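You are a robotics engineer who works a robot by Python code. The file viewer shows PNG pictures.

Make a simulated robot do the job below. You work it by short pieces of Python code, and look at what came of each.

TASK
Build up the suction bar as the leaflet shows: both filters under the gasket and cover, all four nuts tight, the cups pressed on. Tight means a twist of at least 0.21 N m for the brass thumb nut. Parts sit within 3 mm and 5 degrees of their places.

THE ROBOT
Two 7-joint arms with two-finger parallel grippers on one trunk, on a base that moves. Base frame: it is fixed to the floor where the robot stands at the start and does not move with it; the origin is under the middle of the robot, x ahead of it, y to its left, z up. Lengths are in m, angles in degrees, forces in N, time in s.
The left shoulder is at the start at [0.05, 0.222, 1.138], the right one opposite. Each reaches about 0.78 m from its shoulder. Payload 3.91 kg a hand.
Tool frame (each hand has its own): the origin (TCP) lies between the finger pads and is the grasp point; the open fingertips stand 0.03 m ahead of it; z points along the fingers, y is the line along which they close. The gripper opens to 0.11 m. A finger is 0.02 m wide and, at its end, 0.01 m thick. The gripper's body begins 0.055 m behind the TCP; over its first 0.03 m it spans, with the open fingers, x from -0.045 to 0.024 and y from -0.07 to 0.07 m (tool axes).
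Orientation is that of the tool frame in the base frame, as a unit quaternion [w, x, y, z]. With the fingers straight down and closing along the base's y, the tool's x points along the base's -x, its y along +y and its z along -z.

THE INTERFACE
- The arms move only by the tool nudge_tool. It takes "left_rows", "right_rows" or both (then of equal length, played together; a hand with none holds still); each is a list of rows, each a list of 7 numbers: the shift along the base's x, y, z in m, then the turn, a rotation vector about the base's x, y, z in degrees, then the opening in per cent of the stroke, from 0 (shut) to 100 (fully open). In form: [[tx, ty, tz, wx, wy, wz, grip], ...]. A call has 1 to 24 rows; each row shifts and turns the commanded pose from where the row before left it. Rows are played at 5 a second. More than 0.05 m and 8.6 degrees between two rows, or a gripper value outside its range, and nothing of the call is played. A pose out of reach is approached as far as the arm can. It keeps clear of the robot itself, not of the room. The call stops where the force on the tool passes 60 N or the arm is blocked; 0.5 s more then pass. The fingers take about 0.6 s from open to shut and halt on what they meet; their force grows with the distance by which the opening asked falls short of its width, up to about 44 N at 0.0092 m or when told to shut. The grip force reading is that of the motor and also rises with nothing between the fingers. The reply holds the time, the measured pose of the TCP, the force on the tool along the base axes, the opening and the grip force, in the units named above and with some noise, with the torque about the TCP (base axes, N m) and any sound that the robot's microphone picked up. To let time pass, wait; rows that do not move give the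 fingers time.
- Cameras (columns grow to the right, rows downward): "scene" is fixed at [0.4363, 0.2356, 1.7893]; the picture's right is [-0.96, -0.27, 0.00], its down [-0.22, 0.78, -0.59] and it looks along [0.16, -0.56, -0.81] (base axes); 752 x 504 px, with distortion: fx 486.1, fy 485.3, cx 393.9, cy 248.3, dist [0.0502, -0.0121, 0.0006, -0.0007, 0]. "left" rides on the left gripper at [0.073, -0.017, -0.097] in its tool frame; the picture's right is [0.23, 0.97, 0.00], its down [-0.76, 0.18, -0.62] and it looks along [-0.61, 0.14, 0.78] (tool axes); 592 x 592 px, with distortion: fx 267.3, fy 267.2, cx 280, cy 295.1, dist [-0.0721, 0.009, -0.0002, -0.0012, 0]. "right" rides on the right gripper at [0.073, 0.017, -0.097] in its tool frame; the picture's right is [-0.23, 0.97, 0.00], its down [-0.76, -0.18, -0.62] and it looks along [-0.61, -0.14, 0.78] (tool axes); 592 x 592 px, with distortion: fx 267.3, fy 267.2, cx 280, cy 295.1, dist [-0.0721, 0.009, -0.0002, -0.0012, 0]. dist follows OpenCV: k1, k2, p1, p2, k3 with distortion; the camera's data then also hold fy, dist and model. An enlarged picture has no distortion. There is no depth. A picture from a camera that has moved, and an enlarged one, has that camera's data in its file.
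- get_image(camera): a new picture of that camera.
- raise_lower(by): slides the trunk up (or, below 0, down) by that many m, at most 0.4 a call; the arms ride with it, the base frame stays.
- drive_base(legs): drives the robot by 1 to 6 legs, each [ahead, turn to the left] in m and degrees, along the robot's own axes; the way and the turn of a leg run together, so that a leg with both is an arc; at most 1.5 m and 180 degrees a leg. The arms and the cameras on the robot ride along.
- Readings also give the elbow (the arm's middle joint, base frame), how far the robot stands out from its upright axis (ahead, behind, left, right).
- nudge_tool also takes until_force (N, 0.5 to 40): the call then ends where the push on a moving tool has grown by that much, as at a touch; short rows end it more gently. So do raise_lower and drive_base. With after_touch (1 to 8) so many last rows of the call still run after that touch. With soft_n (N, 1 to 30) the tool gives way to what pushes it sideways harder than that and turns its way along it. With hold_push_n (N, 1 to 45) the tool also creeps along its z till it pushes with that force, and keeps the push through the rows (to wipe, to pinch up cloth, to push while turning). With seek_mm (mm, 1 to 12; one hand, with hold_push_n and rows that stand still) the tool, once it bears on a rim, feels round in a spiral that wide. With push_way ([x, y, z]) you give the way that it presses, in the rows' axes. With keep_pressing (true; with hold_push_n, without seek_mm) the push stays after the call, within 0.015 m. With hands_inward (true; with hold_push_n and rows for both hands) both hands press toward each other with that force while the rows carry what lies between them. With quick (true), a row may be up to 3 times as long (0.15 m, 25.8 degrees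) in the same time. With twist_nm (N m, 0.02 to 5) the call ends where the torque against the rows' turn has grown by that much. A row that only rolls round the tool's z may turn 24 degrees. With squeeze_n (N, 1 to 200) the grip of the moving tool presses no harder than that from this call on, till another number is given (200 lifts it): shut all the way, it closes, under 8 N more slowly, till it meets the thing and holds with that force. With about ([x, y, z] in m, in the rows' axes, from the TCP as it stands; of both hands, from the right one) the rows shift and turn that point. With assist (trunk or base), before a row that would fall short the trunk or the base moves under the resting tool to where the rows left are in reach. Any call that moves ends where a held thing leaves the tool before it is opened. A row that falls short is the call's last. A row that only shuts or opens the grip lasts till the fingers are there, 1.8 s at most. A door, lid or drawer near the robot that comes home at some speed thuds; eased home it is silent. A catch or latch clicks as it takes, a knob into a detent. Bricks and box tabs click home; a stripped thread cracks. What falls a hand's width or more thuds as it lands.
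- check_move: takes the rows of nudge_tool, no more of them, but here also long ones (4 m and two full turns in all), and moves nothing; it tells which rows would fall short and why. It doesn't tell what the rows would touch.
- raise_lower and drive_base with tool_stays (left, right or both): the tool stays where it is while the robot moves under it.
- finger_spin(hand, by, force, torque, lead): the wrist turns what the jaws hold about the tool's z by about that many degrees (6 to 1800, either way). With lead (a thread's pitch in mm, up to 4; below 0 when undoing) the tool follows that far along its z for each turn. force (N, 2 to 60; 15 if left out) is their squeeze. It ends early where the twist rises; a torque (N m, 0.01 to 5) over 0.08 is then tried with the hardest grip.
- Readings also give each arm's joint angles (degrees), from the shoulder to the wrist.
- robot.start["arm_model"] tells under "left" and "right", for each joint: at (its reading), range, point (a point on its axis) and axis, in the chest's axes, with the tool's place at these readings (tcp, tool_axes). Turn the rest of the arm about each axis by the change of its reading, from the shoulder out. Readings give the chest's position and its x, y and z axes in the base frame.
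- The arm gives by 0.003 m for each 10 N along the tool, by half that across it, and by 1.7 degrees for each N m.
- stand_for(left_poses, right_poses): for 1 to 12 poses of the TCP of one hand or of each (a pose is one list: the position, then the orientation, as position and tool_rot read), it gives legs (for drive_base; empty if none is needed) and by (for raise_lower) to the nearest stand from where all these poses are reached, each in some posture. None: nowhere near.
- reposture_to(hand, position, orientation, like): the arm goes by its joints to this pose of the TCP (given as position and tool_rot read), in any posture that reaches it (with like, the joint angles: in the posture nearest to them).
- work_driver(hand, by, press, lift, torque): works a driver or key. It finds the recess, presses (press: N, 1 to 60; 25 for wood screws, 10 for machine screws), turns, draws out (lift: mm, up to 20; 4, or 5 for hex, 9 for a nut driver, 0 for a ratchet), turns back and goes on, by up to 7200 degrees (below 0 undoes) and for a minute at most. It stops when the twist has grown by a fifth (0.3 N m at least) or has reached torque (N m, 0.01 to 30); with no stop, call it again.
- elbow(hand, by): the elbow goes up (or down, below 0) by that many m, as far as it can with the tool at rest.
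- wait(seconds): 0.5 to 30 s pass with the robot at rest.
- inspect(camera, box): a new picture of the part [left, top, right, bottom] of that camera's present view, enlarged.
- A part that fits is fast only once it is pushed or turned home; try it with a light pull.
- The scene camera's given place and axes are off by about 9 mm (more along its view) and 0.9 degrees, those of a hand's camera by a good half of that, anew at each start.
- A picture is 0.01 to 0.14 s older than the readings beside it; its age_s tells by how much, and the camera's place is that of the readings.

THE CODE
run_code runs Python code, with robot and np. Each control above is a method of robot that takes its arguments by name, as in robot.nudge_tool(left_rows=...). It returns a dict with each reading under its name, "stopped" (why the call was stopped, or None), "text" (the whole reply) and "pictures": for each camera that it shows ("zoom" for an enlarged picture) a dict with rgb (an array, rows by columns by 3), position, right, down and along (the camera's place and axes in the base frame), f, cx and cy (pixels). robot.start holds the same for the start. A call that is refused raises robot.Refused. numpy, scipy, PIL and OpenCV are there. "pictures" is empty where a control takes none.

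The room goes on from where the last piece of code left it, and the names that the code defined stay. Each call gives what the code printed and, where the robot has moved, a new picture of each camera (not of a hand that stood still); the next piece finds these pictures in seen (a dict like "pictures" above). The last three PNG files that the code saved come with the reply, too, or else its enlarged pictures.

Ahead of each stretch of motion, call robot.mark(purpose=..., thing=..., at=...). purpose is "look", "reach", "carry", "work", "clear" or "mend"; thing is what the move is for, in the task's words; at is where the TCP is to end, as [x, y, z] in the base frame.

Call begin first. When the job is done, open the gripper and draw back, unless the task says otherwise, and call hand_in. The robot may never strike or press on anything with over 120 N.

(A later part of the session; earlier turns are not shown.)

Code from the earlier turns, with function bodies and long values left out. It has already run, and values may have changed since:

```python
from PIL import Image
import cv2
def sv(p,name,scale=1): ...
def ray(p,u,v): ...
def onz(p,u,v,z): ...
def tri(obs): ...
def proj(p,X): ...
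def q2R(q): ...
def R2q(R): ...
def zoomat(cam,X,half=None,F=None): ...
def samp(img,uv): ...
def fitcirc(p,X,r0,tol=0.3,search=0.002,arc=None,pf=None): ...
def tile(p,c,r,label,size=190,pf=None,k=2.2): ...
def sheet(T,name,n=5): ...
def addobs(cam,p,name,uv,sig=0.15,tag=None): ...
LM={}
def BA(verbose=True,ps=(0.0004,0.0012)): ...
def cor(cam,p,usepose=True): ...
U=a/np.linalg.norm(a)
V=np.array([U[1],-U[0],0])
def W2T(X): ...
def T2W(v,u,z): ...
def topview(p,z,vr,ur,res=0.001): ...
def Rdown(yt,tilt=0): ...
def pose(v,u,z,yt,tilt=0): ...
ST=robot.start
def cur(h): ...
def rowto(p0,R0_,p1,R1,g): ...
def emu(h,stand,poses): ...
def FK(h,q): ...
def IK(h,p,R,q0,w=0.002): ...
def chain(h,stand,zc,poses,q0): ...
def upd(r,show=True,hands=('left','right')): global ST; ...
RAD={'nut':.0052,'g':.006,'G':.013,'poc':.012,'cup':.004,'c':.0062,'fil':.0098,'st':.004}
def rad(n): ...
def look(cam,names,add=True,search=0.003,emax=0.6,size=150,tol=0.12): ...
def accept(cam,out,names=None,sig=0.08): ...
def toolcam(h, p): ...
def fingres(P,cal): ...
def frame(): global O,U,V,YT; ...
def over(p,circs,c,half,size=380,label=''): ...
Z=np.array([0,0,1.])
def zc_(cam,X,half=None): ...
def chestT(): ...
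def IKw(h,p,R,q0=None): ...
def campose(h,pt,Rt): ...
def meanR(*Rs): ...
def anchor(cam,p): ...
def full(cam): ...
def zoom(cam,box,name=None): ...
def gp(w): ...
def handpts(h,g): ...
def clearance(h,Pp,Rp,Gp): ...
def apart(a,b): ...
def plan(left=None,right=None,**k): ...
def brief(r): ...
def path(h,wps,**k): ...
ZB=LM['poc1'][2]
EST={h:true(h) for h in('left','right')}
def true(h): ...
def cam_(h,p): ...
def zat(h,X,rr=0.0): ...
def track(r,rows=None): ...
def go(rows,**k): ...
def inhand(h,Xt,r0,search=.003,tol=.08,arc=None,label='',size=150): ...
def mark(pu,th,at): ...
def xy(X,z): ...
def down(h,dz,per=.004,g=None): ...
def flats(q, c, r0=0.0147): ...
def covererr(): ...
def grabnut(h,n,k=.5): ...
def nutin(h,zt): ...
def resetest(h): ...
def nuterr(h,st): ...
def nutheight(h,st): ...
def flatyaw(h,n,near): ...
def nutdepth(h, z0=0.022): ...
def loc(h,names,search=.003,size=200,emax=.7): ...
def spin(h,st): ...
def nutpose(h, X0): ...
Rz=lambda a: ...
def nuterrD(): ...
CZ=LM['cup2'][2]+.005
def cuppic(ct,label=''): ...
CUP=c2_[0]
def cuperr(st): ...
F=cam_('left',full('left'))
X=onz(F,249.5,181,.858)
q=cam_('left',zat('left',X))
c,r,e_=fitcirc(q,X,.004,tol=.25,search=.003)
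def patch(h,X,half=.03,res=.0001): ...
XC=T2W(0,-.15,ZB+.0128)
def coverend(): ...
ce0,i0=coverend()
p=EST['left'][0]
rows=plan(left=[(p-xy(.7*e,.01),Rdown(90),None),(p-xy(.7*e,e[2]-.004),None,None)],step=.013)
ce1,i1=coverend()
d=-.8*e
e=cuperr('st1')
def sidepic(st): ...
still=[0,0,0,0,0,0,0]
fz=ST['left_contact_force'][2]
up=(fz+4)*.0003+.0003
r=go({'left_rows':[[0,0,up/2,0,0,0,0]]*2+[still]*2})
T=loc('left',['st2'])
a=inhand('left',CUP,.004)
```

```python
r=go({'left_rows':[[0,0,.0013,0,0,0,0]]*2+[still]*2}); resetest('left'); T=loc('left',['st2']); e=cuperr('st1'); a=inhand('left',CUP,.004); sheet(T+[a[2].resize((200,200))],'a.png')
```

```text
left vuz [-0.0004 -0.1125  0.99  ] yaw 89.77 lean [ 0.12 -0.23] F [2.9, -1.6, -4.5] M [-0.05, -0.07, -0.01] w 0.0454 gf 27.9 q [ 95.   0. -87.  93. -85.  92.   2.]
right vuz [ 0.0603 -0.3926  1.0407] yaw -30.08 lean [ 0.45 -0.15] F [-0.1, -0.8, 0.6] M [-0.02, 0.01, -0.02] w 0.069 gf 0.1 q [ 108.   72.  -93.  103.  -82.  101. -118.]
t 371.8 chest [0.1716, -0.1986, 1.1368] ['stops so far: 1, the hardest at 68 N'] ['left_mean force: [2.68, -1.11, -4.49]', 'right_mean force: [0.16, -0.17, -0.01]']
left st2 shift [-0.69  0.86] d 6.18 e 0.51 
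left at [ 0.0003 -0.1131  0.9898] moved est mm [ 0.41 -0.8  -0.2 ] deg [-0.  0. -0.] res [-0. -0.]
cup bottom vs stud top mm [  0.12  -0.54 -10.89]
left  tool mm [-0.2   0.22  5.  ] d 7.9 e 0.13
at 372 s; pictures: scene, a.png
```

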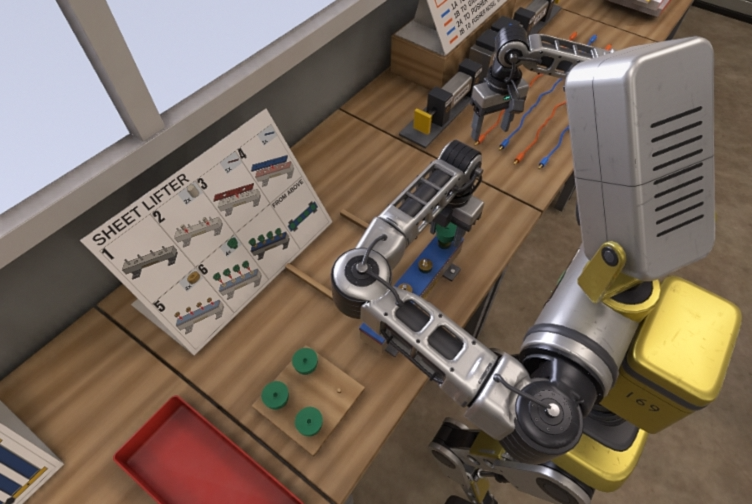

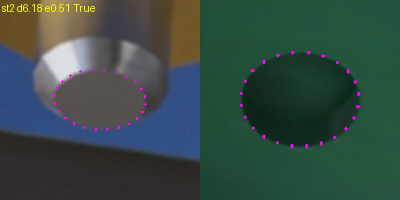

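```python
def regcup(name):
    p,R=EST['left']; st=LM['st'+name[-1]]; LM[name]=xy(st,.9848); RAD['top']=.004
def fetchcup(n,others):
    pl=EST['left'][0]; mark('clear','cup',xy(pl,1.035))
    go({'left_rows':[[0,0,-.0015,0,0,0,gp(.059)]]}); pl=EST['left'][0]
    rows=plan(left=[(xy(pl,1.035)+.02*U,None,None),(xy(LM[n],1.01)-.03*U,Rdown(90),None),(xy(LM[n],.975),None,None),(xy(LM[n],.942),None,None)],step=.033)
    assert plan.ok
    mark('reach','cup',xy(LM[n],CZ)); go(rows); T=loc('left',[n]+others,search=.004)
    assert n in loc.out and np.linalg.norm((EST['left'][0]-LM[n])[:2])<.004, 'cup not where expected'
    p=EST['left'][0]; tg=xy(.3*p+.7*LM[n],CZ)
    rows=plan(left=[(xy(tg,.932),Rdown(90),None),(tg,None,None)],step=.014); go(rows); T+=loc('left',[n],search=.003)
    assert n in loc.out and np.linalg.norm((EST['left'][0]-LM[n])[:2])<.003, 'cup not centred'
    return T
def carrycup(n,st,lms):
    global CUP
    d=.6*(LM[n]-EST['left'][0]); zt=EST['left'][0][2]-LM[n][2]
    go({'left_rows':([[float(d[0]),float(d[1]),0,0,0,0,gp(.055)]] if np.linalg.norm(d[:2])>.0005 else [])+[still]},squeeze_n=30)
    assert .042<ST['left_grip_width']<.05
    a=inhand('left',[0,0,zt],.004); CUP=a[0]
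    R=Rdown(90); tgt=LM[st]-R@xy(CUP,0); pl=EST['left'][0]; dirn=xy(tgt-pl,0); dirn/=np.linalg.norm(dirn)
    rows=plan(left=[(xy(pl,.985),None,None),(xy(pl,1.04)+.05*dirn,R,None),(xy(tgt,1.052),R,None),(xy(tgt,1.041),None,None)],step=.03)
    assert plan.ok
    mark('carry','cup',xy(tgt,.99)); go(rows); T=loc('left',[st]+lms,search=.004); a=inhand('left',CUP,.004,size=200); CUP=a[0]; cuperr(st); cuppic(CUP).save('b.png')
    return T+[a[2]]
regcup('top1')
T=fetchcup('cup1',['cup3','cup4']); z=zoom('scene',[390,205,490,290],'c.png')
T+=carrycup('cup1','st2',['top1']); sheet(T,'a.png',7)
```

```text
left vuz [-0.0021 -0.1115  0.99  ] yaw 89.62 lean [-0.12  0.23] F [0.0, 0.0, 0.2] M [-0.01, 0.02, 0.02] w 0.0596 gf 0.1 q [ 95.  -0. -87.  93. -84.  93.   2.]
right vuz [ 0.0599 -0.3923  1.0408] yaw -30.08 lean [ 0.45 -0.15] F [0.0, -0.1, 0.8] M [0.01, -0.01, -0.02] w 0.069 gf 0.1 q [ 108.   72.  -93.  103.  -82.  101. -118.]
t 372.5 chest [0.1712, -0.1983, 1.137] ['stops so far: 1, the hardest at 68 N'] []
left rows 16 clear [ 29.  40.  61.  73.  41.  39.  37.  34.  32.  29.  27.  54. 132.  70.  47.  25.  12.]
hands apart min 88.0
every row is in reach
left vuz [0.0786 0.2533 0.9443] yaw 90.19 lean [-0.07 -0.09] F [-0.7, 0.0, 0.3] M [0.0, -0.01, -0.01] w 0.0596 gf 0.1 q [ 88.  60. -87. 105. -91.  91. -45.]
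right vuz [ 0.0598 -0.3925  1.0409] yaw -30.08 lean [ 0.46 -0.04] F [-0.9, -0.5, 0.1] M [0.02, 0.03, -0.04] w 0.069 gf 0.1 q [ 108.   72.  -93.  103.  -82.  102. -118.]
t 376.0 chest [0.1693, -0.1987, 1.1343] ['stops so far: 1, the hardest at 68 N'] []
left cup1 shift [-0.73  1.11] d 7.89 e 0.09 
left cup3 shift [-0.71  1.2 ] d 7.84 e 0.1 
left cup4 shift [-1.58 -5.14] d 7.4 e 1.04 REJECTED
left at [0.0793 0.2523 0.9441] moved est mm [ 0.31 -1.19 -0.18] deg [-0. -0.  0.] res [-0.1 -0.   0.1  0. ]
left rows 5 clear [ 14.   9.  -2. -15. -26. -31.]
hands apart min 461.0
every row is in reach
left vuz [0.0791 0.2507 0.8987] yaw 90.19 lean [-0.07 -0.09] F [0.4, 0.0, 0.1] M [0.0, -0.02, -0.02] w 0.0596 gf 0.0 q [ 82.  59. -89. 104. -95.  86. -45.]
right vuz [ 0.0598 -0.3925  1.0408] yaw -30.08 lean [ 0.46 -0.04] F [-0.8, -0.2, 0.0] M [-0.02, 0.01, -0.01] w 0.069 gf 0.0 q [ 108.   72.  -93.  103.  -82.  102. -118.]
t 377.5 chest [0.1692, -0.1987, 1.1343] ['stops so far: 1, the hardest at 68 N'] []
left cup1 shift [-0.25  2.06] d 7.9 e 0.09 
left at [0.0799 0.2491 0.8984] moved est mm [-0.44 -1.75 -0.35] deg [-0.  0. -0.] res [ 0.  -0.1]
left vuz [0.0787 0.2494 0.899 ] yaw 90.19 lean [-0.07 -0.09] F [-0.3, -0.2, 0.1] M [0.01, 0.0, 0.01] w 0.0456 gf 22.2 q [ 82.  59. -89. 104. -95.  86. -45.]
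right vuz [ 0.0598 -0.3925  1.0408] yaw -30.08 lean [ 0.46 -0.04] F [-0.5, 0.4, -0.2] M [0.0, 0.01, -0.01] w 0.069 gf 0.0 q [ 108.   72.  -93.  103.  -82.  102. -118.]
t 378.4 chest [0.1693, -0.1987, 1.1342] ['stops so far: 1, the hardest at 68 N'] []
left  tool mm [-0.4   0.2   4.66] d 7.91 e 0.1
left rows 16 clear [-32. -20.   4.  33.  59.  82. 152. 162. 113.  84.  86.  57.  58.  60.  61.  59.  51.]
hands apart min 164.0
every row is in reach
left vuz [ 0.0003 -0.036   1.0404] yaw 89.87 lean [ 0.19 -0.13] F [-0.5, -0.4, -0.9] M [0.01, -0.03, 0.02] w 0.0456 gf 25.8 q [100.  14. -82. 104. -78.  97.   0.]
right vuz [ 0.0598 -0.3925  1.0408] yaw -30.08 lean [ 0.46 -0.04] F [0.0, -0.3, -1.2] M [-0.01, -0.02, -0.01] w 0.069 gf 0.0 q [ 108.   72.  -93.  103.  -82.  101. -118.]
t 382.1 chest [0.1702, -0.1988, 1.1381] ['stops so far: 1, the hardest at 68 N'] []
left st2 shift [-1.13 -1.11] d 6.2 e 0.13 
left top1 shift [-1.21 -0.74] d 7.83 e 0.25 
left at [ 0.0015 -0.0368  1.0417] moved est mm [1.44 0.26 0.78] deg [0.01 0.   0.02] res [ 0.2  0.4 -0.2 -0.2]
left  tool mm [-0.4   0.24  4.66] d 7.91 e 0.13
cup bottom vs stud top mm [ 1.38  1.01 41.31]
at 382 s; pictures: scene, left, c.png, b.png, a.png
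```

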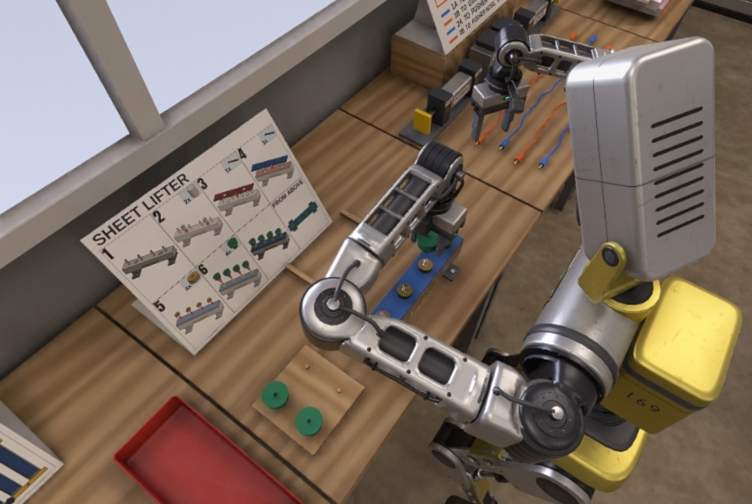

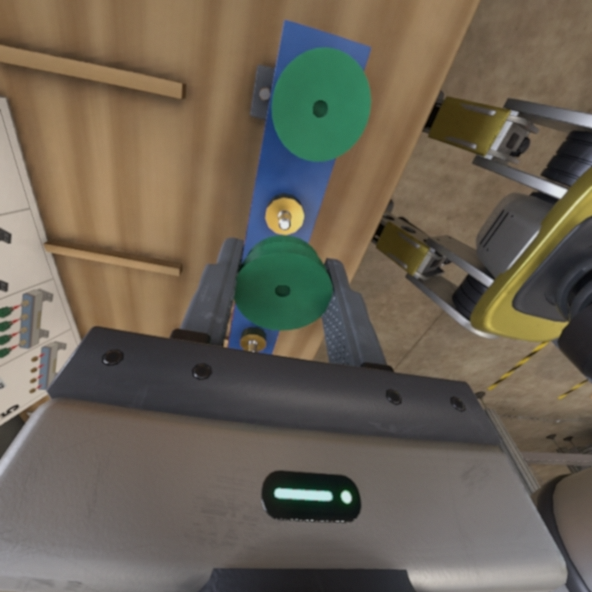

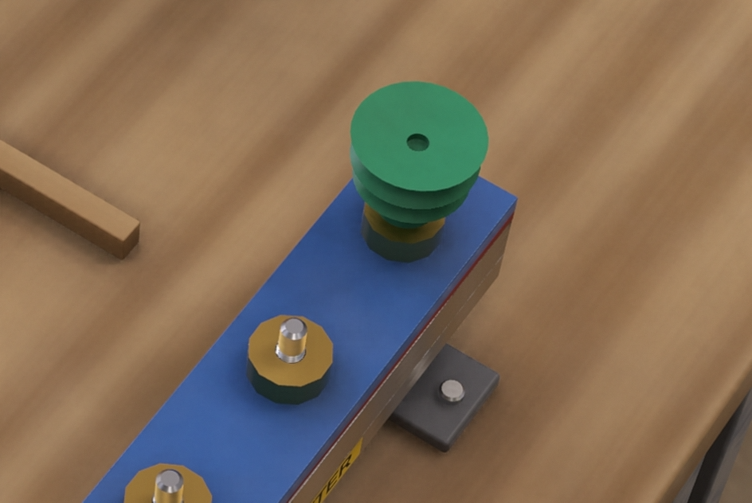

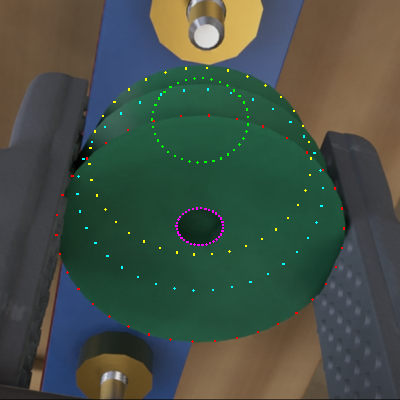

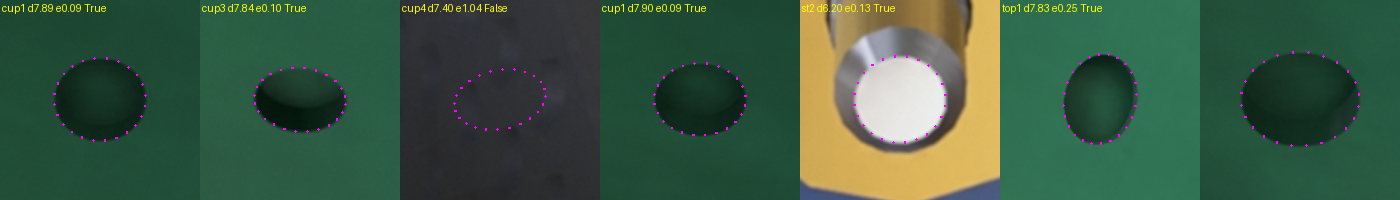

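```python
def presscup(st,lms):
    e=cuperr(st); p=EST['left'][0]; rows=plan(left=[(p-xy(.75*e,.01),Rdown(90),None),(p-xy(.75*e,e[2]-.004),None,None)],step=.013)
    go(rows); T=loc('left',lms); e=cuperr(st)
    assert loc.out and np.linalg.norm(e[:2])<.0022
    d=-.7*e; mark('work','cup',xy(LM[st],.989)); n=9; dz=float((e[2]+.011+.004-.002)/n)
    r=go({'left_rows':[[float(d[0]),float(d[1]),-.002,0,0,0,0]]+[[0,0,-dz,0,0,0,0]]*n},until_force=16); EST['left']=(xy(EST['left'][0],cur('left')[0][2]),cur('left')[1])
    T+=loc('left',lms); e=cuperr(st); a=inhand('left',CUP,.004,size=200)
    if 'snap' in r['text'] and e[2]<-.009:
        up=float((ST['left_contact_force'][2]+4.2)/2050)
        go({'left_rows':[[0,0,up/3,0,0,0,0]]*3+[still]*2}); EST['left']=(xy(EST['left'][0],cur('left')[0][2]),cur('left')[1]); T+=loc('left',lms); cuperr(st); a=inhand('left',CUP,.004,size=200)
    else: print('NO SNAP')
    sheet(T+[a[2]],'a.png',7); sheet([cuppic(a[0]),sidepic(st)],'b.png')
presscup('st2',['top1','st3'])
```

```text
cup bottom vs stud top mm [ 1.38  1.01 41.31]
left rows 5 clear [52. 48. 39. 28. 19. 15.]
hands apart min 164.0
every row is in reach
left vuz [-0.0003 -0.038   1.0036] yaw 89.87 lean [ 0.19 -0.13] F [-0.1, -0.9, 0.2] M [0.01, 0.0, 0.03] w 0.0456 gf 26.3 q [ 96.  14. -86. 106. -83.  94.   1.]
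right vuz [ 0.0597 -0.3925  1.0408] yaw -30.08 lean [ 0.46 -0.04] F [-0.5, -0.7, 0.7] M [-0.03, -0.03, 0.01] w 0.069 gf 0.1 q [ 108.   72.  -93.  103.  -82.  101. -118.]
t 383.6 chest [0.1703, -0.1988, 1.1381] ['stops so far: 1, the hardest at 68 N'] []
left top1 shift [0.43 0.12] d 7.98 e 0.07 
left st3 shift [0.57 1.57] d 6.2 e 0.41 
left at [-0.0004 -0.0377  1.0029] moved est mm [-0.65  0.14 -1.32] deg [-0.01  0.01  0.02] res [-0.1  0.   0.3 -0.2]
cup bottom vs stud top mm [-0.48  0.07  2.53]
left vuz [-0.0012 -0.0369  0.9889] yaw 89.77 lean [ 0.09 -0.07] F [0.9, 3.3, 8.7] M [0.1, 0.05, -0.02] w 0.0456 gf 26.7 q [ 95.  14. -87. 106. -84.  93.   1.]
right vuz [ 0.0589 -0.3907  1.0412] yaw -30.08 lean [ 0.56 -0.16] F [0.1, -0.1, 0.0] M [0.01, -0.01, 0.0] w 0.069 gf 0.0 q [ 107.   72.  -93.  103.  -82.  101. -118.]
t 385.9 chest [0.1703, -0.1976, 1.1383] ['heard: snap', 'stops so far: 1, the hardest at 68 N'] []
left top1 shift [-0.61  0.12] d 7.9 e 0.09 
left st3 shift [-0.22  0.04] d 6.14 e 0.4 
left at [ 0.0002 -0.0377  0.9889] moved est mm [ 0.41 -0.28  0.02] deg [0.02 0.01 0.08] res [-0.4 -0.1  0.9  0.3]
cup bottom vs stud top mm [  0.04   0.14 -11.43]
left  tool mm [-0.41  0.24  4.66] d 7.91 e 0.1
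left vuz [-0.0012 -0.0369  0.9889] yaw 89.77 lean [0.07 0.09] F [1.8, 1.9, -8.6] M [-0.11, -0.04, -0.02] w 0.0456 gf 26.4 q [ 95.  14. -87. 106. -84.  93.   1.]
right vuz [ 0.0596 -0.391   1.041 ] yaw -30.08 lean [ 0.45 -0.15] F [-0.5, -0.5, 0.7] M [0.01, -0.01, 0.04] w 0.069 gf 0.1 q [ 108.   72.  -93.  103.  -82.  101. -118.]
t 387.0 chest [0.1705, -0.1975, 1.1376] ['stops so far: 1, the hardest at 68 N'] ['left_mean force: [1.06, 2.28, -8.87]', 'right_mean force: [-0.07, 0.45, -0.16]']
left top1 shift [-1.53  0.85] d 7.89 e 0.09 
left st3 shift [ 0.59 -2.62] d 4.87 e 1.02 REJECTED
left at [ 0.0003 -0.0377  0.9888] moved est mm [ 1.13 -1.31 -0.08] deg [ 0. -0.  0.] res [-0. -0.]
cup bottom vs stud top mm [  0.16   0.23 -11.52]
left  tool mm [-0.41  0.24  4.66] d 7.91 e 0.09
at 387 s; pictures: scene, left, a.png, b.png
```

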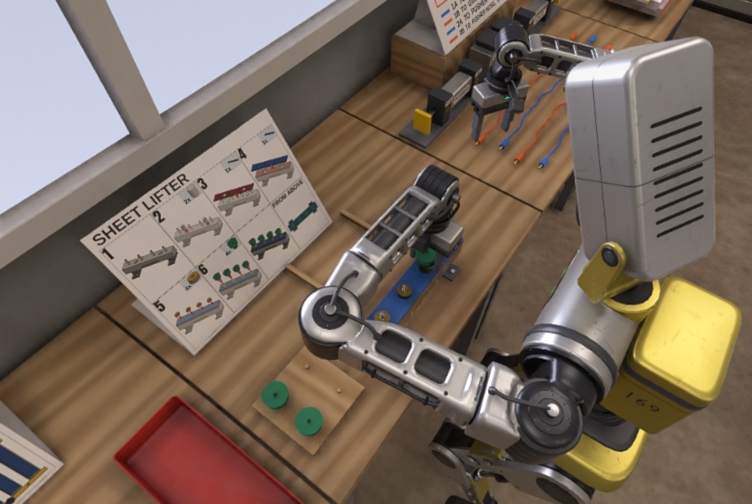

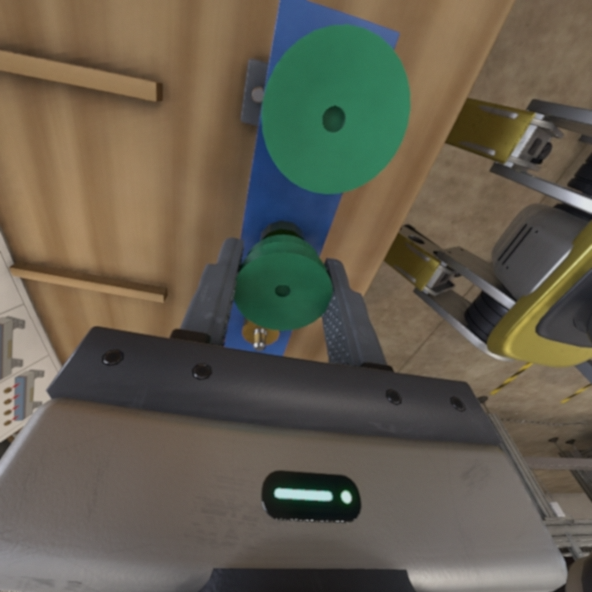

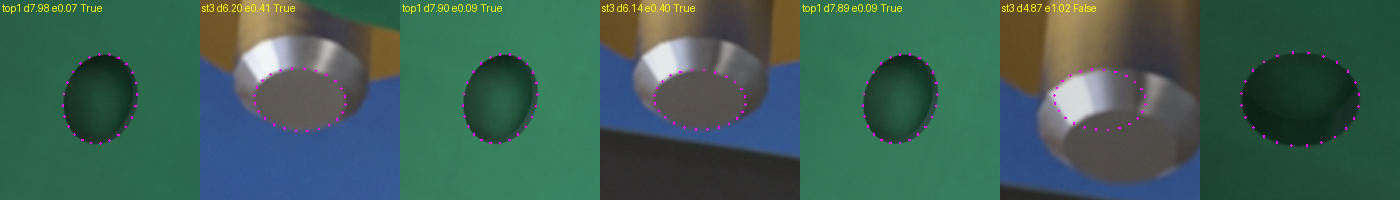

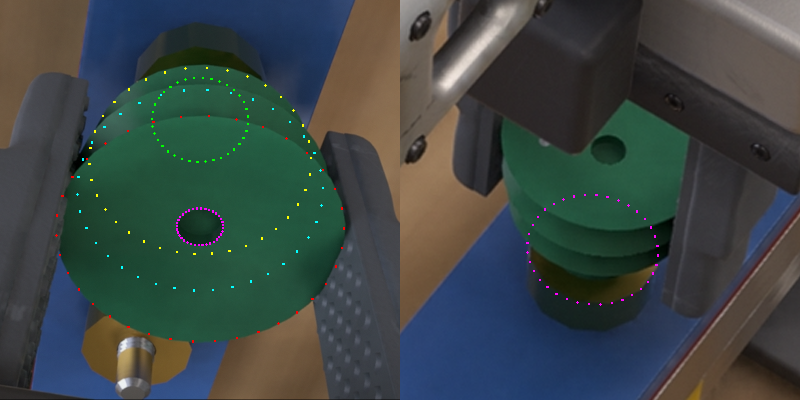

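```python
import inspect as _i
def fetchcup(n,others):
    pl=EST['left'][0]; mark('clear','cup',xy(pl,1.035))
    go({'left_rows':[[0,0,float(ST['left_mean force'][2]/3000),0,0,0,gp(.059)]]}); EST['left']=(pl,cur('left')[1])
    rows=plan(left=[(xy(pl,1.035)+.02*U,None,None),(xy(LM[n],1.01)-.03*U,Rdown(90),None),(xy(LM[n],.975),None,None),(xy(LM[n],.942),None,None)],step=.033)
    assert plan.ok
    mark('reach','cup',xy(LM[n],CZ)); go(rows); T=loc('left',[n]+others,search=.004)
    assert n in loc.out and np.linalg.norm((EST['left'][0]-LM[n])[:2])<.004, 'cup not where expected'
    p=EST['left'][0]; tg=xy(.35*p+.65*LM[n],CZ)
    rows=plan(left=[(xy(tg,.932),Rdown(90),None),(tg,None,None)],step=.014); go(rows); T+=loc('left',[n],search=.003)
    assert n in loc.out and np.linalg.norm((EST['left'][0]-LM[n])[:2])<.003, 'cup not centred'
    return T
regcup('top2')
T=fetchcup('cup4',['cup3'])
T+=carrycup('cup4','st3',['top2']); sheet(T,'a.png',7)
```

```text
left vuz [-0.0001 -0.0394  0.9891] yaw 89.77 lean [ 0.09 -0.07] F [0.2, 0.3, 0.4] M [0.02, 0.02, 0.03] w 0.0598 gf 0.0 q [ 95.  14. -87. 106. -84.  93.   1.]
right vuz [ 0.0592 -0.3911  1.0408] yaw -30.08 lean [ 0.45 -0.15] F [0.1, 0.1, -0.1] M [-0.01, 0.02, 0.0] w 0.069 gf 0.1 q [ 107.   72.  -93.  103.  -82.  101. -118.]
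t 387.7 chest [0.17, -0.1976, 1.1378] ['stops so far: 1, the hardest at 68 N'] []
left rows 16 clear [ 29.  40.  61.  73.  71.  69.  67.  64.  62. 140.  86.  84.  81.  70.  47.  24.  12.]
hands apart min 162.0
every row is in reach
left vuz [-0.0017  0.3294  0.9422] yaw 89.77 lean [0. 0.] F [-0.2, -0.1, -0.4] M [-0.01, 0.01, 0.03] w 0.0598 gf 0.0 q [ 83.  82. -84. 119. -91.  90. -53.]
right vuz [ 0.059  -0.3915  1.0406] yaw -30.08 lean [ 0.46 -0.04] F [1.0, -0.2, -0.5] M [0.01, -0.02, -0.05] w 0.069 gf 0.2 q [ 107.   72.  -93.  103.  -82.  101. -118.]
t 391.3 chest [0.1708, -0.1986, 1.1375] ['stops so far: 1, the hardest at 68 N'] []
left cup4 shift [1.12 1.13] d 7.83 e 0.09 
left cup3 shift [0.73 1.07] d 7.85 e 0.07 
left at [-0.0014  0.3287  0.9427] moved est mm [-1.47 -1.01  0.63] deg [-0.   -0.01  0.01] res [ 0.2 -0.1 -0.2  0.1]
left rows 5 clear [ 13.   8.  -3. -16. -26. -31.]
hands apart min 532.0
every row is in reach
left vuz [-0.0008  0.33    0.8978] yaw 90.35 lean [-0.03  0.16] F [-0.2, -0.6, 0.6] M [0.0, 0.01, 0.03] w 0.0598 gf 0.1 q [ 78.  81. -87. 118. -96.  83. -53.]
right vuz [ 0.059  -0.3915  1.0406] yaw -30.08 lean [ 0.46 -0.04] F [0.6, 0.5, 0.3] M [-0.01, 0.02, 0.02] w 0.069 gf 0.1 q [ 107.   72.  -93.  103.  -82.  101. -118.]
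t 392.8 chest [0.1708, -0.1987, 1.1375] ['stops so far: 1, the hardest at 68 N'] []
left cup4 shift [-1.42  1.06] d 7.94 e 0.1 
left at [0.0008 0.329  0.8983] moved est mm [ 0.99 -1.3  -0.23] deg [-0. -0. -0.] res [-0. -0.]
left vuz [-0.0013  0.3323  0.8978] yaw 90.35 lean [0.07 0.09] F [-0.2, -0.3, -0.4] M [0.01, -0.01, 0.01] w 0.0454 gf 25.7 q [ 78.  81. -87. 118. -96.  83. -53.]
right vuz [ 0.0589 -0.3915  1.0406] yaw -30.08 lean [ 0.46 -0.04] F [-0.5, -0.3, -0.2] M [-0.02, 0.0, 0.0] w 0.069 gf 0.0 q [ 107.   72.  -93.  103.  -82.  101. -118.]
t 394.1 chest [0.1708, -0.1987, 1.1375] ['stops so far: 1, the hardest at 68 N'] []
left  tool mm [-0.07  0.36  4.6 ] d 7.95 e 0.2
left rows 16 clear [-32. -20.   3.  32.  58.  80. 100. 110. 112. 165. 166.  87.  58.  60.  61.  59.  51.]
hands apart min 238.0
every row is in reach
left vuz [0.0009 0.0403 1.0422] yaw 90.03 lean [0.07 0.09] F [-1.2, 0.1, -0.8] M [-0.01, 0.01, 0.01] w 0.0454 gf 25.5 q [100.  29. -82. 114. -77.  98.  -4.]
right vuz [ 0.059  -0.3915  1.0406] yaw -30.08 lean [ 0.46 -0.04] F [0.3, -0.3, -0.2] M [0.02, 0.05, 0.01] w 0.069 gf 0.1 q [ 107.   72.  -93.  103.  -82.  102. -118.]
t 397.8 chest [0.1708, -0.1987, 1.1373] ['stops so far: 1, the hardest at 68 N'] []
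left st3 shift [ 0.61 -1.44] d 6.21 e 0.24 
left top2 shift [ 0.62 -1.46] d 7.88 e 0.06 
left at [-0.0002  0.0395  1.0412] moved est mm [-0.09  1.58 -0.03] deg [ 0. -0. -0.] res [-0. -0.  0.  0.]
left  tool mm [-0.06  0.36  4.6 ] d 7.96 e 0.17
cup bottom vs stud top mm [-0.47  2.1  40.92]
at 398 s; pictures: scene, left, b.png, a.png
```

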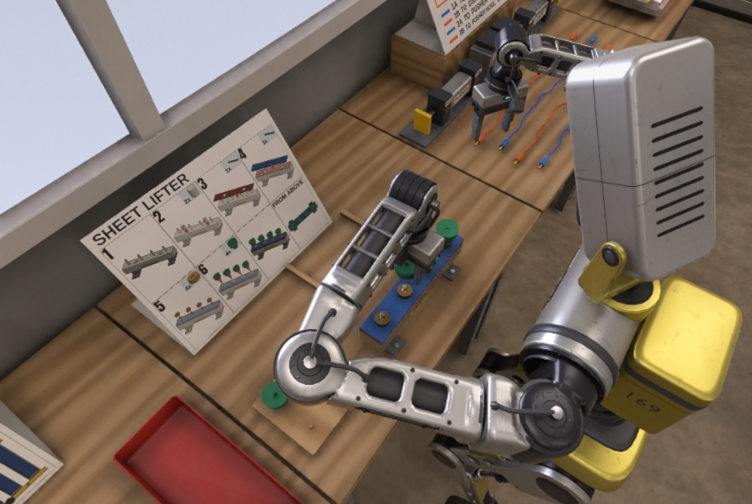

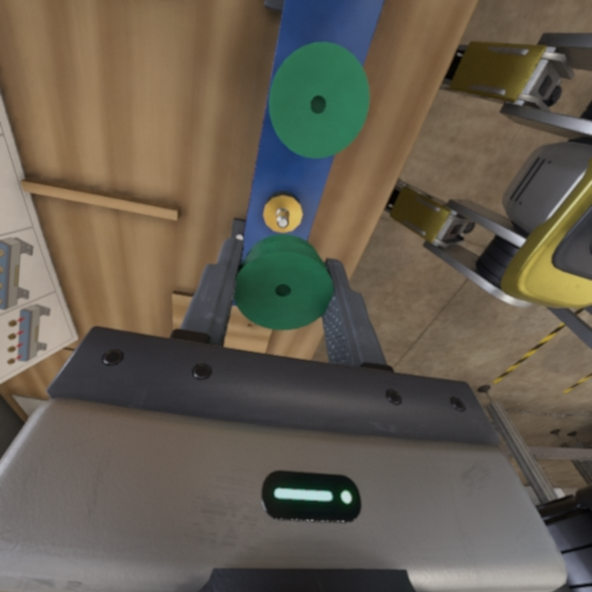

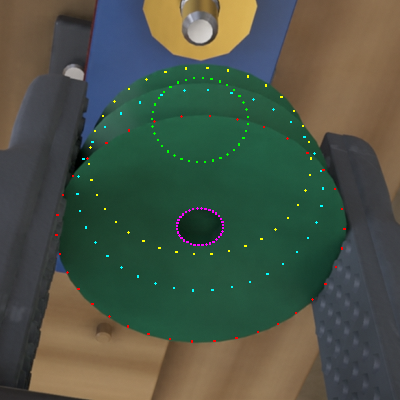

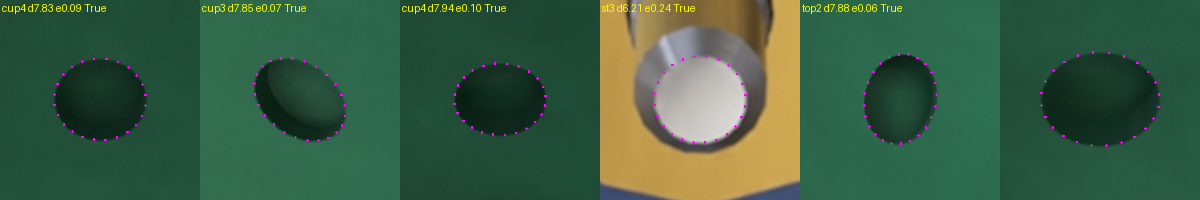

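```python
def presscup(st,lms):
    e=cuperr(st); p=EST['left'][0]; rows=plan(left=[(p-xy(.7*e,.01),Rdown(90),None),(p-xy(.7*e,e[2]-.004),None,None)],step=.013)
    go(rows); T=loc('left',lms); e=cuperr(st)
    assert loc.out and np.linalg.norm(e[:2])<.0022
    d=-.7*e; mark('work','cup',xy(LM[st],.989)); n=9; dz=float((e[2]+.011+.004-.002)/n)
    r=go({'left_rows':[[float(d[0]),float(d[1]),-.002,0,0,0,0]]+[[0,0,-dz,0,0,0,0]]*n},until_force=16); EST['left']=(xy(EST['left'][0],cur('left')[0][2]),cur('left')[1])
    T+=loc('left',lms); e=cuperr(st); a=inhand('left',CUP,.004,size=200)
    if 'snap' in r['text'] and e[2]<-.009:
        up=float((ST['left_contact_force'][2]+5)/2650); keep=EST['left']
        go({'left_rows':[[0,0,up/3,0,0,0,0]]*3+[still]*2}); EST['left']=(xy(keep[0],cur('left')[0][2]),cur('left')[1]); T+=loc('left',lms); cuperr(st); a=inhand('left',CUP,.004,size=200)
    else: print('NO SNAP')
    sheet(T+[a[2]],'a.png',7); sheet([cuppic(a[0]),sidepic(st)],'b.png')
presscup('st3',['top2','st4'])
```

```text
cup bottom vs stud top mm [-0.47  2.1  40.92]
left rows 5 clear [51. 47. 39. 28. 19. 15.]
hands apart min 239.0
every row is in reach
left vuz [-0.0001  0.0371  1.0052] yaw 90.03 lean [0.07 0.09] F [-0.4, 0.2, 0.3] M [0.03, 0.04, 0.0] w 0.0454 gf 26.4 q [ 96.  29. -85. 115. -82.  95.  -3.]
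right vuz [ 0.059  -0.3915  1.0406] yaw -30.08 lean [ 0.46 -0.04] F [-0.1, -0.9, 0.7] M [-0.01, 0.02, -0.01] w 0.069 gf 0.0 q [ 107.   72.  -93.  103.  -82.  102. -118.]
t 399.0 chest [0.1709, -0.1986, 1.1373] ['stops so far: 1, the hardest at 68 N'] []
left top2 shift [0.1  1.37] d 7.78 e 0.08 
left st4 shift [-0.11 -0.32] d 6.15 e 0.6 
left at [0.0003 0.0364 1.0061] moved est mm [-0.29 -1.41  1.59] deg [ 0.01 -0.01 -0.04] res [ 0.2 -0.  -0.5  0.2]
cup bottom vs stud top mm [ 0.01 -0.96  5.77]
left vuz [-0.0008  0.0386  0.9884] yaw 90.03 lean [-0.51  0.08] F [-0.9, 3.5, 9.8] M [0.07, 0.18, -0.03] w 0.0454 gf 26.3 q [ 94.  29. -86. 116. -84.  94.  -4.]
right vuz [ 0.0585 -0.3913  1.041 ] yaw -30.08 lean [ 0.57 -0.05] F [-0.1, 0.5, 0.6] M [0.0, 0.0, -0.02] w 0.069 gf 0.0 q [ 107.   72.  -93.  103.  -82.  102. -118.]
t 401.2 chest [0.1703, -0.1983, 1.1375] ['heard: snap', 'stops so far: 1, the hardest at 68 N'] []
left top2 shift [-0.09 -0.76] d 7.89 e 0.08 
left st4 shift [-0.32  0.03] d 6.59 e 0.86 REJECTED
left at [0.0002 0.0381 0.9884] moved est mm [0.35 0.68 0.  ] deg [ 0. -0.  0.] res [-0.  0.]
cup bottom vs stud top mm [ -0.54   0.75 -11.89]
left  tool mm [-0.08  0.37  4.6 ] d 7.97 e 0.14
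left vuz [-0.0007  0.0386  0.9884] yaw 90.03 lean [-0.64 -0.11] F [-2.6, -1.1, -2.7] M [0.0, 0.1, 0.06] w 0.0454 gf 26.0 q [ 94.  29. -86. 116. -84.  94.  -4.]
right vuz [ 0.0589 -0.3917  1.0408] yaw -30.08 lean [ 0.46 -0.04] F [-0.4, 0.2, -0.5] M [0.01, -0.01, -0.02] w 0.069 gf 0.0 q [ 107.   72.  -93.  103.  -82.  102. -118.]
t 402.3 chest [0.1707, -0.1988, 1.1372] ['stops so far: 1, the hardest at 68 N'] ['left_mean force: [-2.02, -0.94, -3.08]', 'right_mean force: [0.0, -0.05, -0.17]']
left top2 shift [-0.08 -0.02] d 7.92 e 0.09 
left st4 shift [-0.21  0.49] d 6.59 e 0.92 REJECTED
left at [0.0003 0.0382 0.9884] moved est mm [ 0.08 -0.01 -0.  ] deg [ 0. -0.  0.] res [-0. -0.]
cup bottom vs stud top mm [ -0.55   0.64 -11.89]
left  tool mm [-0.08  0.38  4.6 ] d 7.96 e 0.11
at 402 s; pictures: scene, left, a.png, b.png
```

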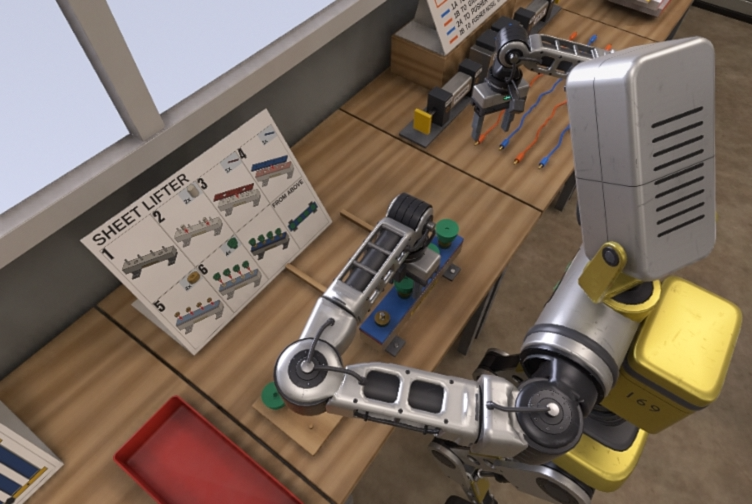

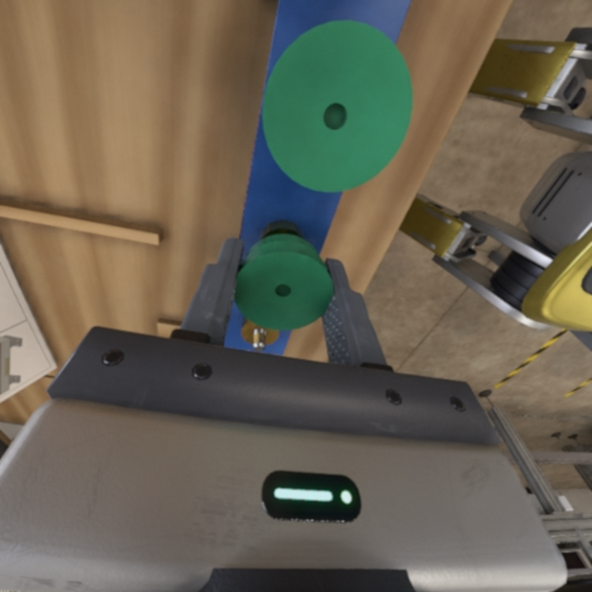

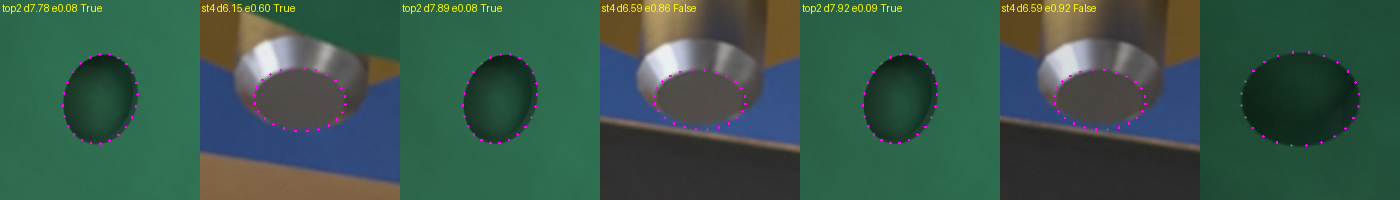

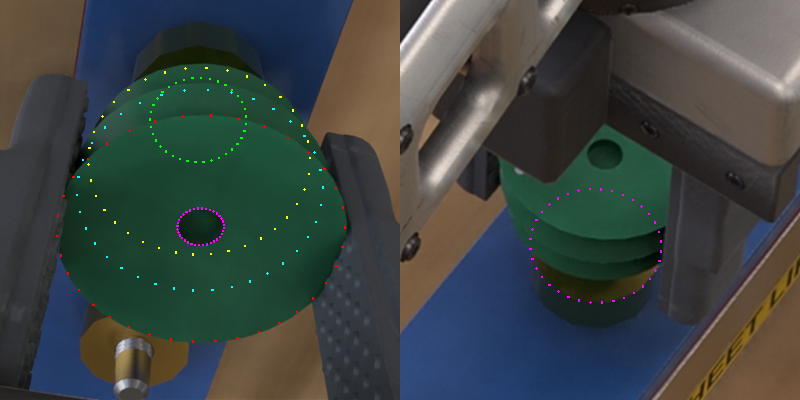

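```python
regcup('top3')
T=fetchcup('cup3',[])
T+=carrycup('cup3','st4',['top3']); sheet(T,'a.png',7)
```

```text
left vuz [0.0001 0.0378 0.9885] yaw 90.03 lean [-0.19  0.13] F [-0.1, -0.4, 0.2] M [0.0, 0.01, 0.0] w 0.0596 gf 0.0 q [ 94.  29. -86. 116. -84.  94.  -3.]
right vuz [ 0.059  -0.3914  1.0407] yaw -30.08 lean [ 0.45 -0.15] F [0.2, -0.1, 0.5] M [-0.01, -0.03, 0.03] w 0.069 gf 0.0 q [ 107.   72.  -93.  103.  -82.  102. -118.]
t 403.1 chest [0.1709, -0.1987, 1.1373] ['stops so far: 1, the hardest at 68 N'] []
left rows 14 clear [ 29.  40.  60.  72.  41.  38.  65. 142.  88.  85.  81.  70.  47.  24.  12.]
hands apart min 238.0
every row is in reach
left vuz [0.0792 0.33   0.9422] yaw 90.03 lean [-0.32 -0.06] F [-0.2, -0.6, -0.2] M [0.01, 0.01, 0.0] w 0.0596 gf 0.0 q [ 88.  68. -88. 100. -91.  90. -58.]
right vuz [ 0.0589 -0.3915  1.0406] yaw -30.08 lean [ 0.46 -0.04] F [0.2, 0.4, 0.5] M [0.01, 0.0, -0.01] w 0.069 gf 0.0 q [ 107.   72.  -92.  103.  -82.  102. -118.]
t 406.4 chest [0.1706, -0.1976, 1.1374] ['stops so far: 1, the hardest at 68 N'] []
left cup3 shift [-0.02  0.67] d 7.85 e 0.1 
left at [0.0799 0.3297 0.942 ] moved est mm [-0.21 -0.59 -0.08] deg [-0.  0. -0.] res [ 0. -0.]
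left rows 5 clear [ 12.   7.  -3. -16. -26. -31.]
hands apart min 538.0
every row is in reach
left vuz [0.0803 0.3306 0.9002] yaw 89.93 lean [0.16 0.03] F [0.1, 0.7, -0.2] M [0.0, 0.07, -0.02] w 0.0596 gf 0.1 q [ 82.  67. -89.  99. -94.  84. -59.]
right vuz [ 0.0589 -0.3915  1.0407] yaw -30.08 lean [ 0.46 -0.04] F [-0.2, 0.3, -0.2] M [0.03, -0.02, 0.05] w 0.069 gf 0.0 q [ 107.   72.  -92.  103.  -82.  102. -118.]
t 407.9 chest [0.1706, -0.1976, 1.1374] ['stops so far: 1, the hardest at 68 N'] []
left cup3 shift [-0.02  0.65] d 7.89 e 0.09 
left at [0.0801 0.3297 0.8989] moved est mm [-0.19 -0.54 -0.11] deg [-0.  0. -0.] res [ 0. -0.]
left vuz [0.0802 0.3306 0.9001] yaw 89.93 lean [0.07 0.09] F [0.1, -0.5, -0.1] M [-0.02, 0.03, 0.01] w 0.0456 gf 27.6 q [ 82.  67. -89.  99. -94.  84. -59.]
right vuz [ 0.059  -0.3915  1.0406] yaw -30.08 lean [ 0.46 -0.04] F [0.2, -1.0, 0.2] M [0.01, 0.0, 0.05] w 0.069 gf 0.0 q [ 107.   72.  -92.  103.  -82.  102. -118.]
t 408.6 chest [0.1707, -0.1976, 1.1374] ['stops so far: 1, the hardest at 68 N'] ['left_mean force: [0.01, -0.37, 0.15]', 'right_mean force: [-0.19, -0.17, -0.16]']
left  tool mm [-0.91  0.26  5.2 ] d 7.92 e 0.1
left rows 14 clear [-31. -19.   3.  32.  58.  80. 100. 110. 113. 115. 168.  89.  61.  59.  51.]
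hands apart min 312.0
every row is in reach
left vuz [0.0008 0.1117 1.041 ] yaw 90.03 lean [ 0.09 -0.07] F [-1.2, -0.1, 0.5] M [0.01, 0.02, 0.0] w 0.0456 gf 27.4 q [100.  43. -82. 120. -76.  99. -12.]
right vuz [ 0.059  -0.3915  1.0406] yaw -30.08 lean [ 0.45 -0.15] F [0.4, 0.6, 0.4] M [-0.01, 0.05, -0.01] w 0.069 gf 0.0 q [ 107.   72.  -93.  103.  -82.  102. -118.]
t 411.9 chest [0.1706, -0.1978, 1.1378] ['stops so far: 1, the hardest at 68 N'] []
left st4 shift [-0.78  1.51] d 6.24 e 0.19 
left top3 shift [-0.88  1.07] d 7.92 e 0.07 
left at [0.0011 0.1106 1.0401] moved est mm [ 0.33 -1.24 -0.93] deg [-0.    0.    0.02] res [ 0.4 -0.2 -0.3  0.1]
left  tool mm [-0.9   0.27  5.2 ] d 7.91 e 0.08
cup bottom vs stud top mm [ 0.89 -1.09 39.19]
at 412 s; pictures: scene, left, b.png, a.png
```

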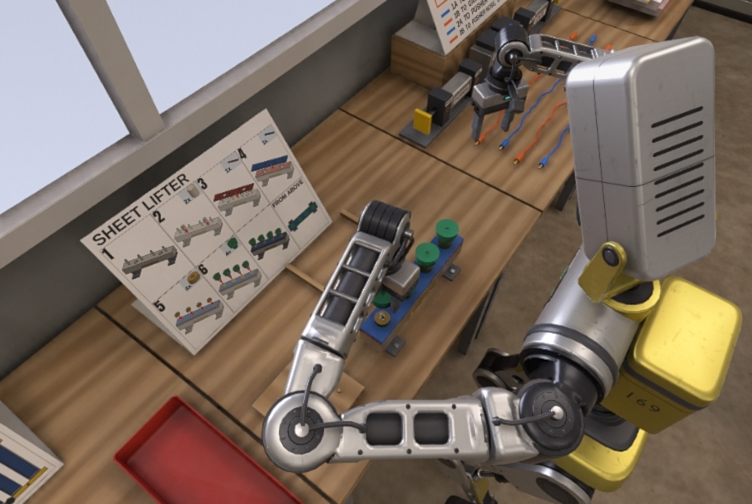

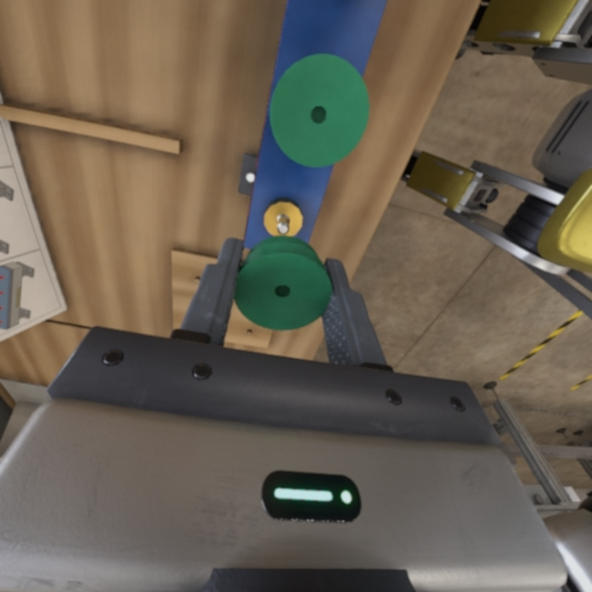

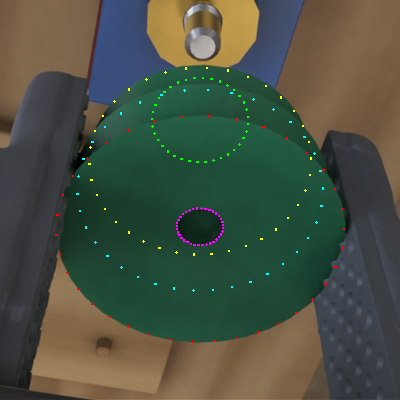

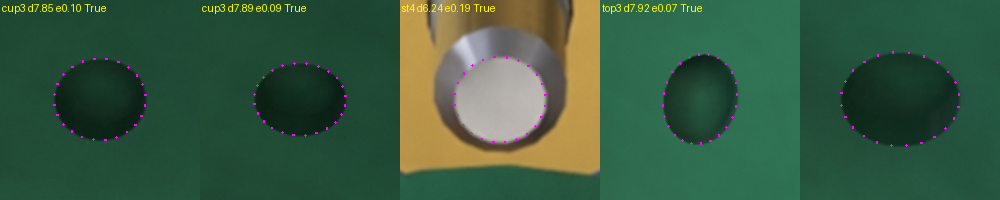

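```python
presscup('st4',['top3'])
```

```text
cup bottom vs stud top mm [ 0.89 -1.09 39.19]
left rows 5 clear [50. 46. 38. 28. 19. 15.]
hands apart min 311.0
every row is in reach
left vuz [-0.0003  0.1131  1.007 ] yaw 89.93 lean [0.07 0.09] F [-0.5, -0.3, -0.5] M [0.03, -0.01, 0.0] w 0.0456 gf 27.5 q [ 96.  44. -84. 122. -81.  96. -12.]
right vuz [ 0.059  -0.3915  1.0406] yaw -30.08 lean [ 0.46 -0.04] F [0.1, 0.5, 1.1] M [-0.02, 0.0, -0.01] w 0.069 gf 0.1 q [ 107.   72.  -93.  103.  -82.  102. -118.]
t 413.3 chest [0.1707, -0.1978, 1.1378] ['stops so far: 1, the hardest at 68 N'] []
left top3 shift [ 0.09 -0.18] d 7.81 e 0.07 
left at [0.0002 0.1119 1.0053] moved est mm [-0.02  0.2   0.  ] deg [ 0.  0. -0.] res [0. 0.]
cup bottom vs stud top mm [0.02 0.33 4.43]
left vuz [0.0002 0.1125 0.9896] yaw 90.03 lean [0.07 0.09] F [-0.8, 3.5, 7.9] M [0.02, 0.05, -0.03] w 0.0456 gf 27.8 q [ 94.  44. -86. 122. -84.  94. -12.]
right vuz [ 0.0585 -0.3911  1.041 ] yaw -30.08 lean [ 0.57 -0.05] F [0.6, 0.0, -0.7] M [-0.02, -0.04, -0.01] w 0.069 gf 0.1 q [ 107.   72.  -93.  103.  -82.  102. -118.]
t 415.7 chest [0.1701, -0.1973, 1.138] ['heard: snap', 'stops so far: 1, the hardest at 68 N'] []
left top3 shift [-0.06 -0.09] d 7.9 e 0.05 
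left at [0.0003 0.1119 0.9896] moved est mm [ 0.09  0.07 -0.  ] deg [ 0. -0.  0.] res [-0.  0.]
cup bottom vs stud top mm [  0.05   0.36 -11.29]
left  tool mm [-0.9   0.28  5.2 ] d 7.92 e 0.08
left vuz [0.0002 0.1125 0.9896] yaw 90.03 lean [0. 0.] F [-1.5, 2.7, -4.7] M [0.02, 0.0, 0.01] w 0.0456 gf 27.8 q [ 94.  44. -86. 122. -84.  95. -12.]
right vuz [ 0.059  -0.3913  1.0408] yaw -30.08 lean [ 0.45 -0.15] F [0.1, 0.1, 0.2] M [-0.02, 0.0, 0.01] w 0.069 gf 0.0 q [ 107.   72.  -93.  103.  -82.  102. -118.]
t 416.8 chest [0.1708, -0.1976, 1.1377] ['stops so far: 1, the hardest at 68 N'] ['left_mean force: [-2.0, 1.66, -3.98]', 'right_mean force: [-0.49, -0.12, 0.14]']
left top3 shift [-0.04 -0.02] d 7.91 e 0.06 
left at [0.0003 0.1119 0.9896] moved est mm [ 0.04  0.01 -0.  ] deg [ 0. -0.  0.] res [-0.  0.]
cup bottom vs stud top mm [  0.04   0.31 -11.29]
left  tool mm [-0.89  0.28  5.2 ] d 7.92 e 0.1
at 417 s; pictures: scene, left, a.png, b.png
```

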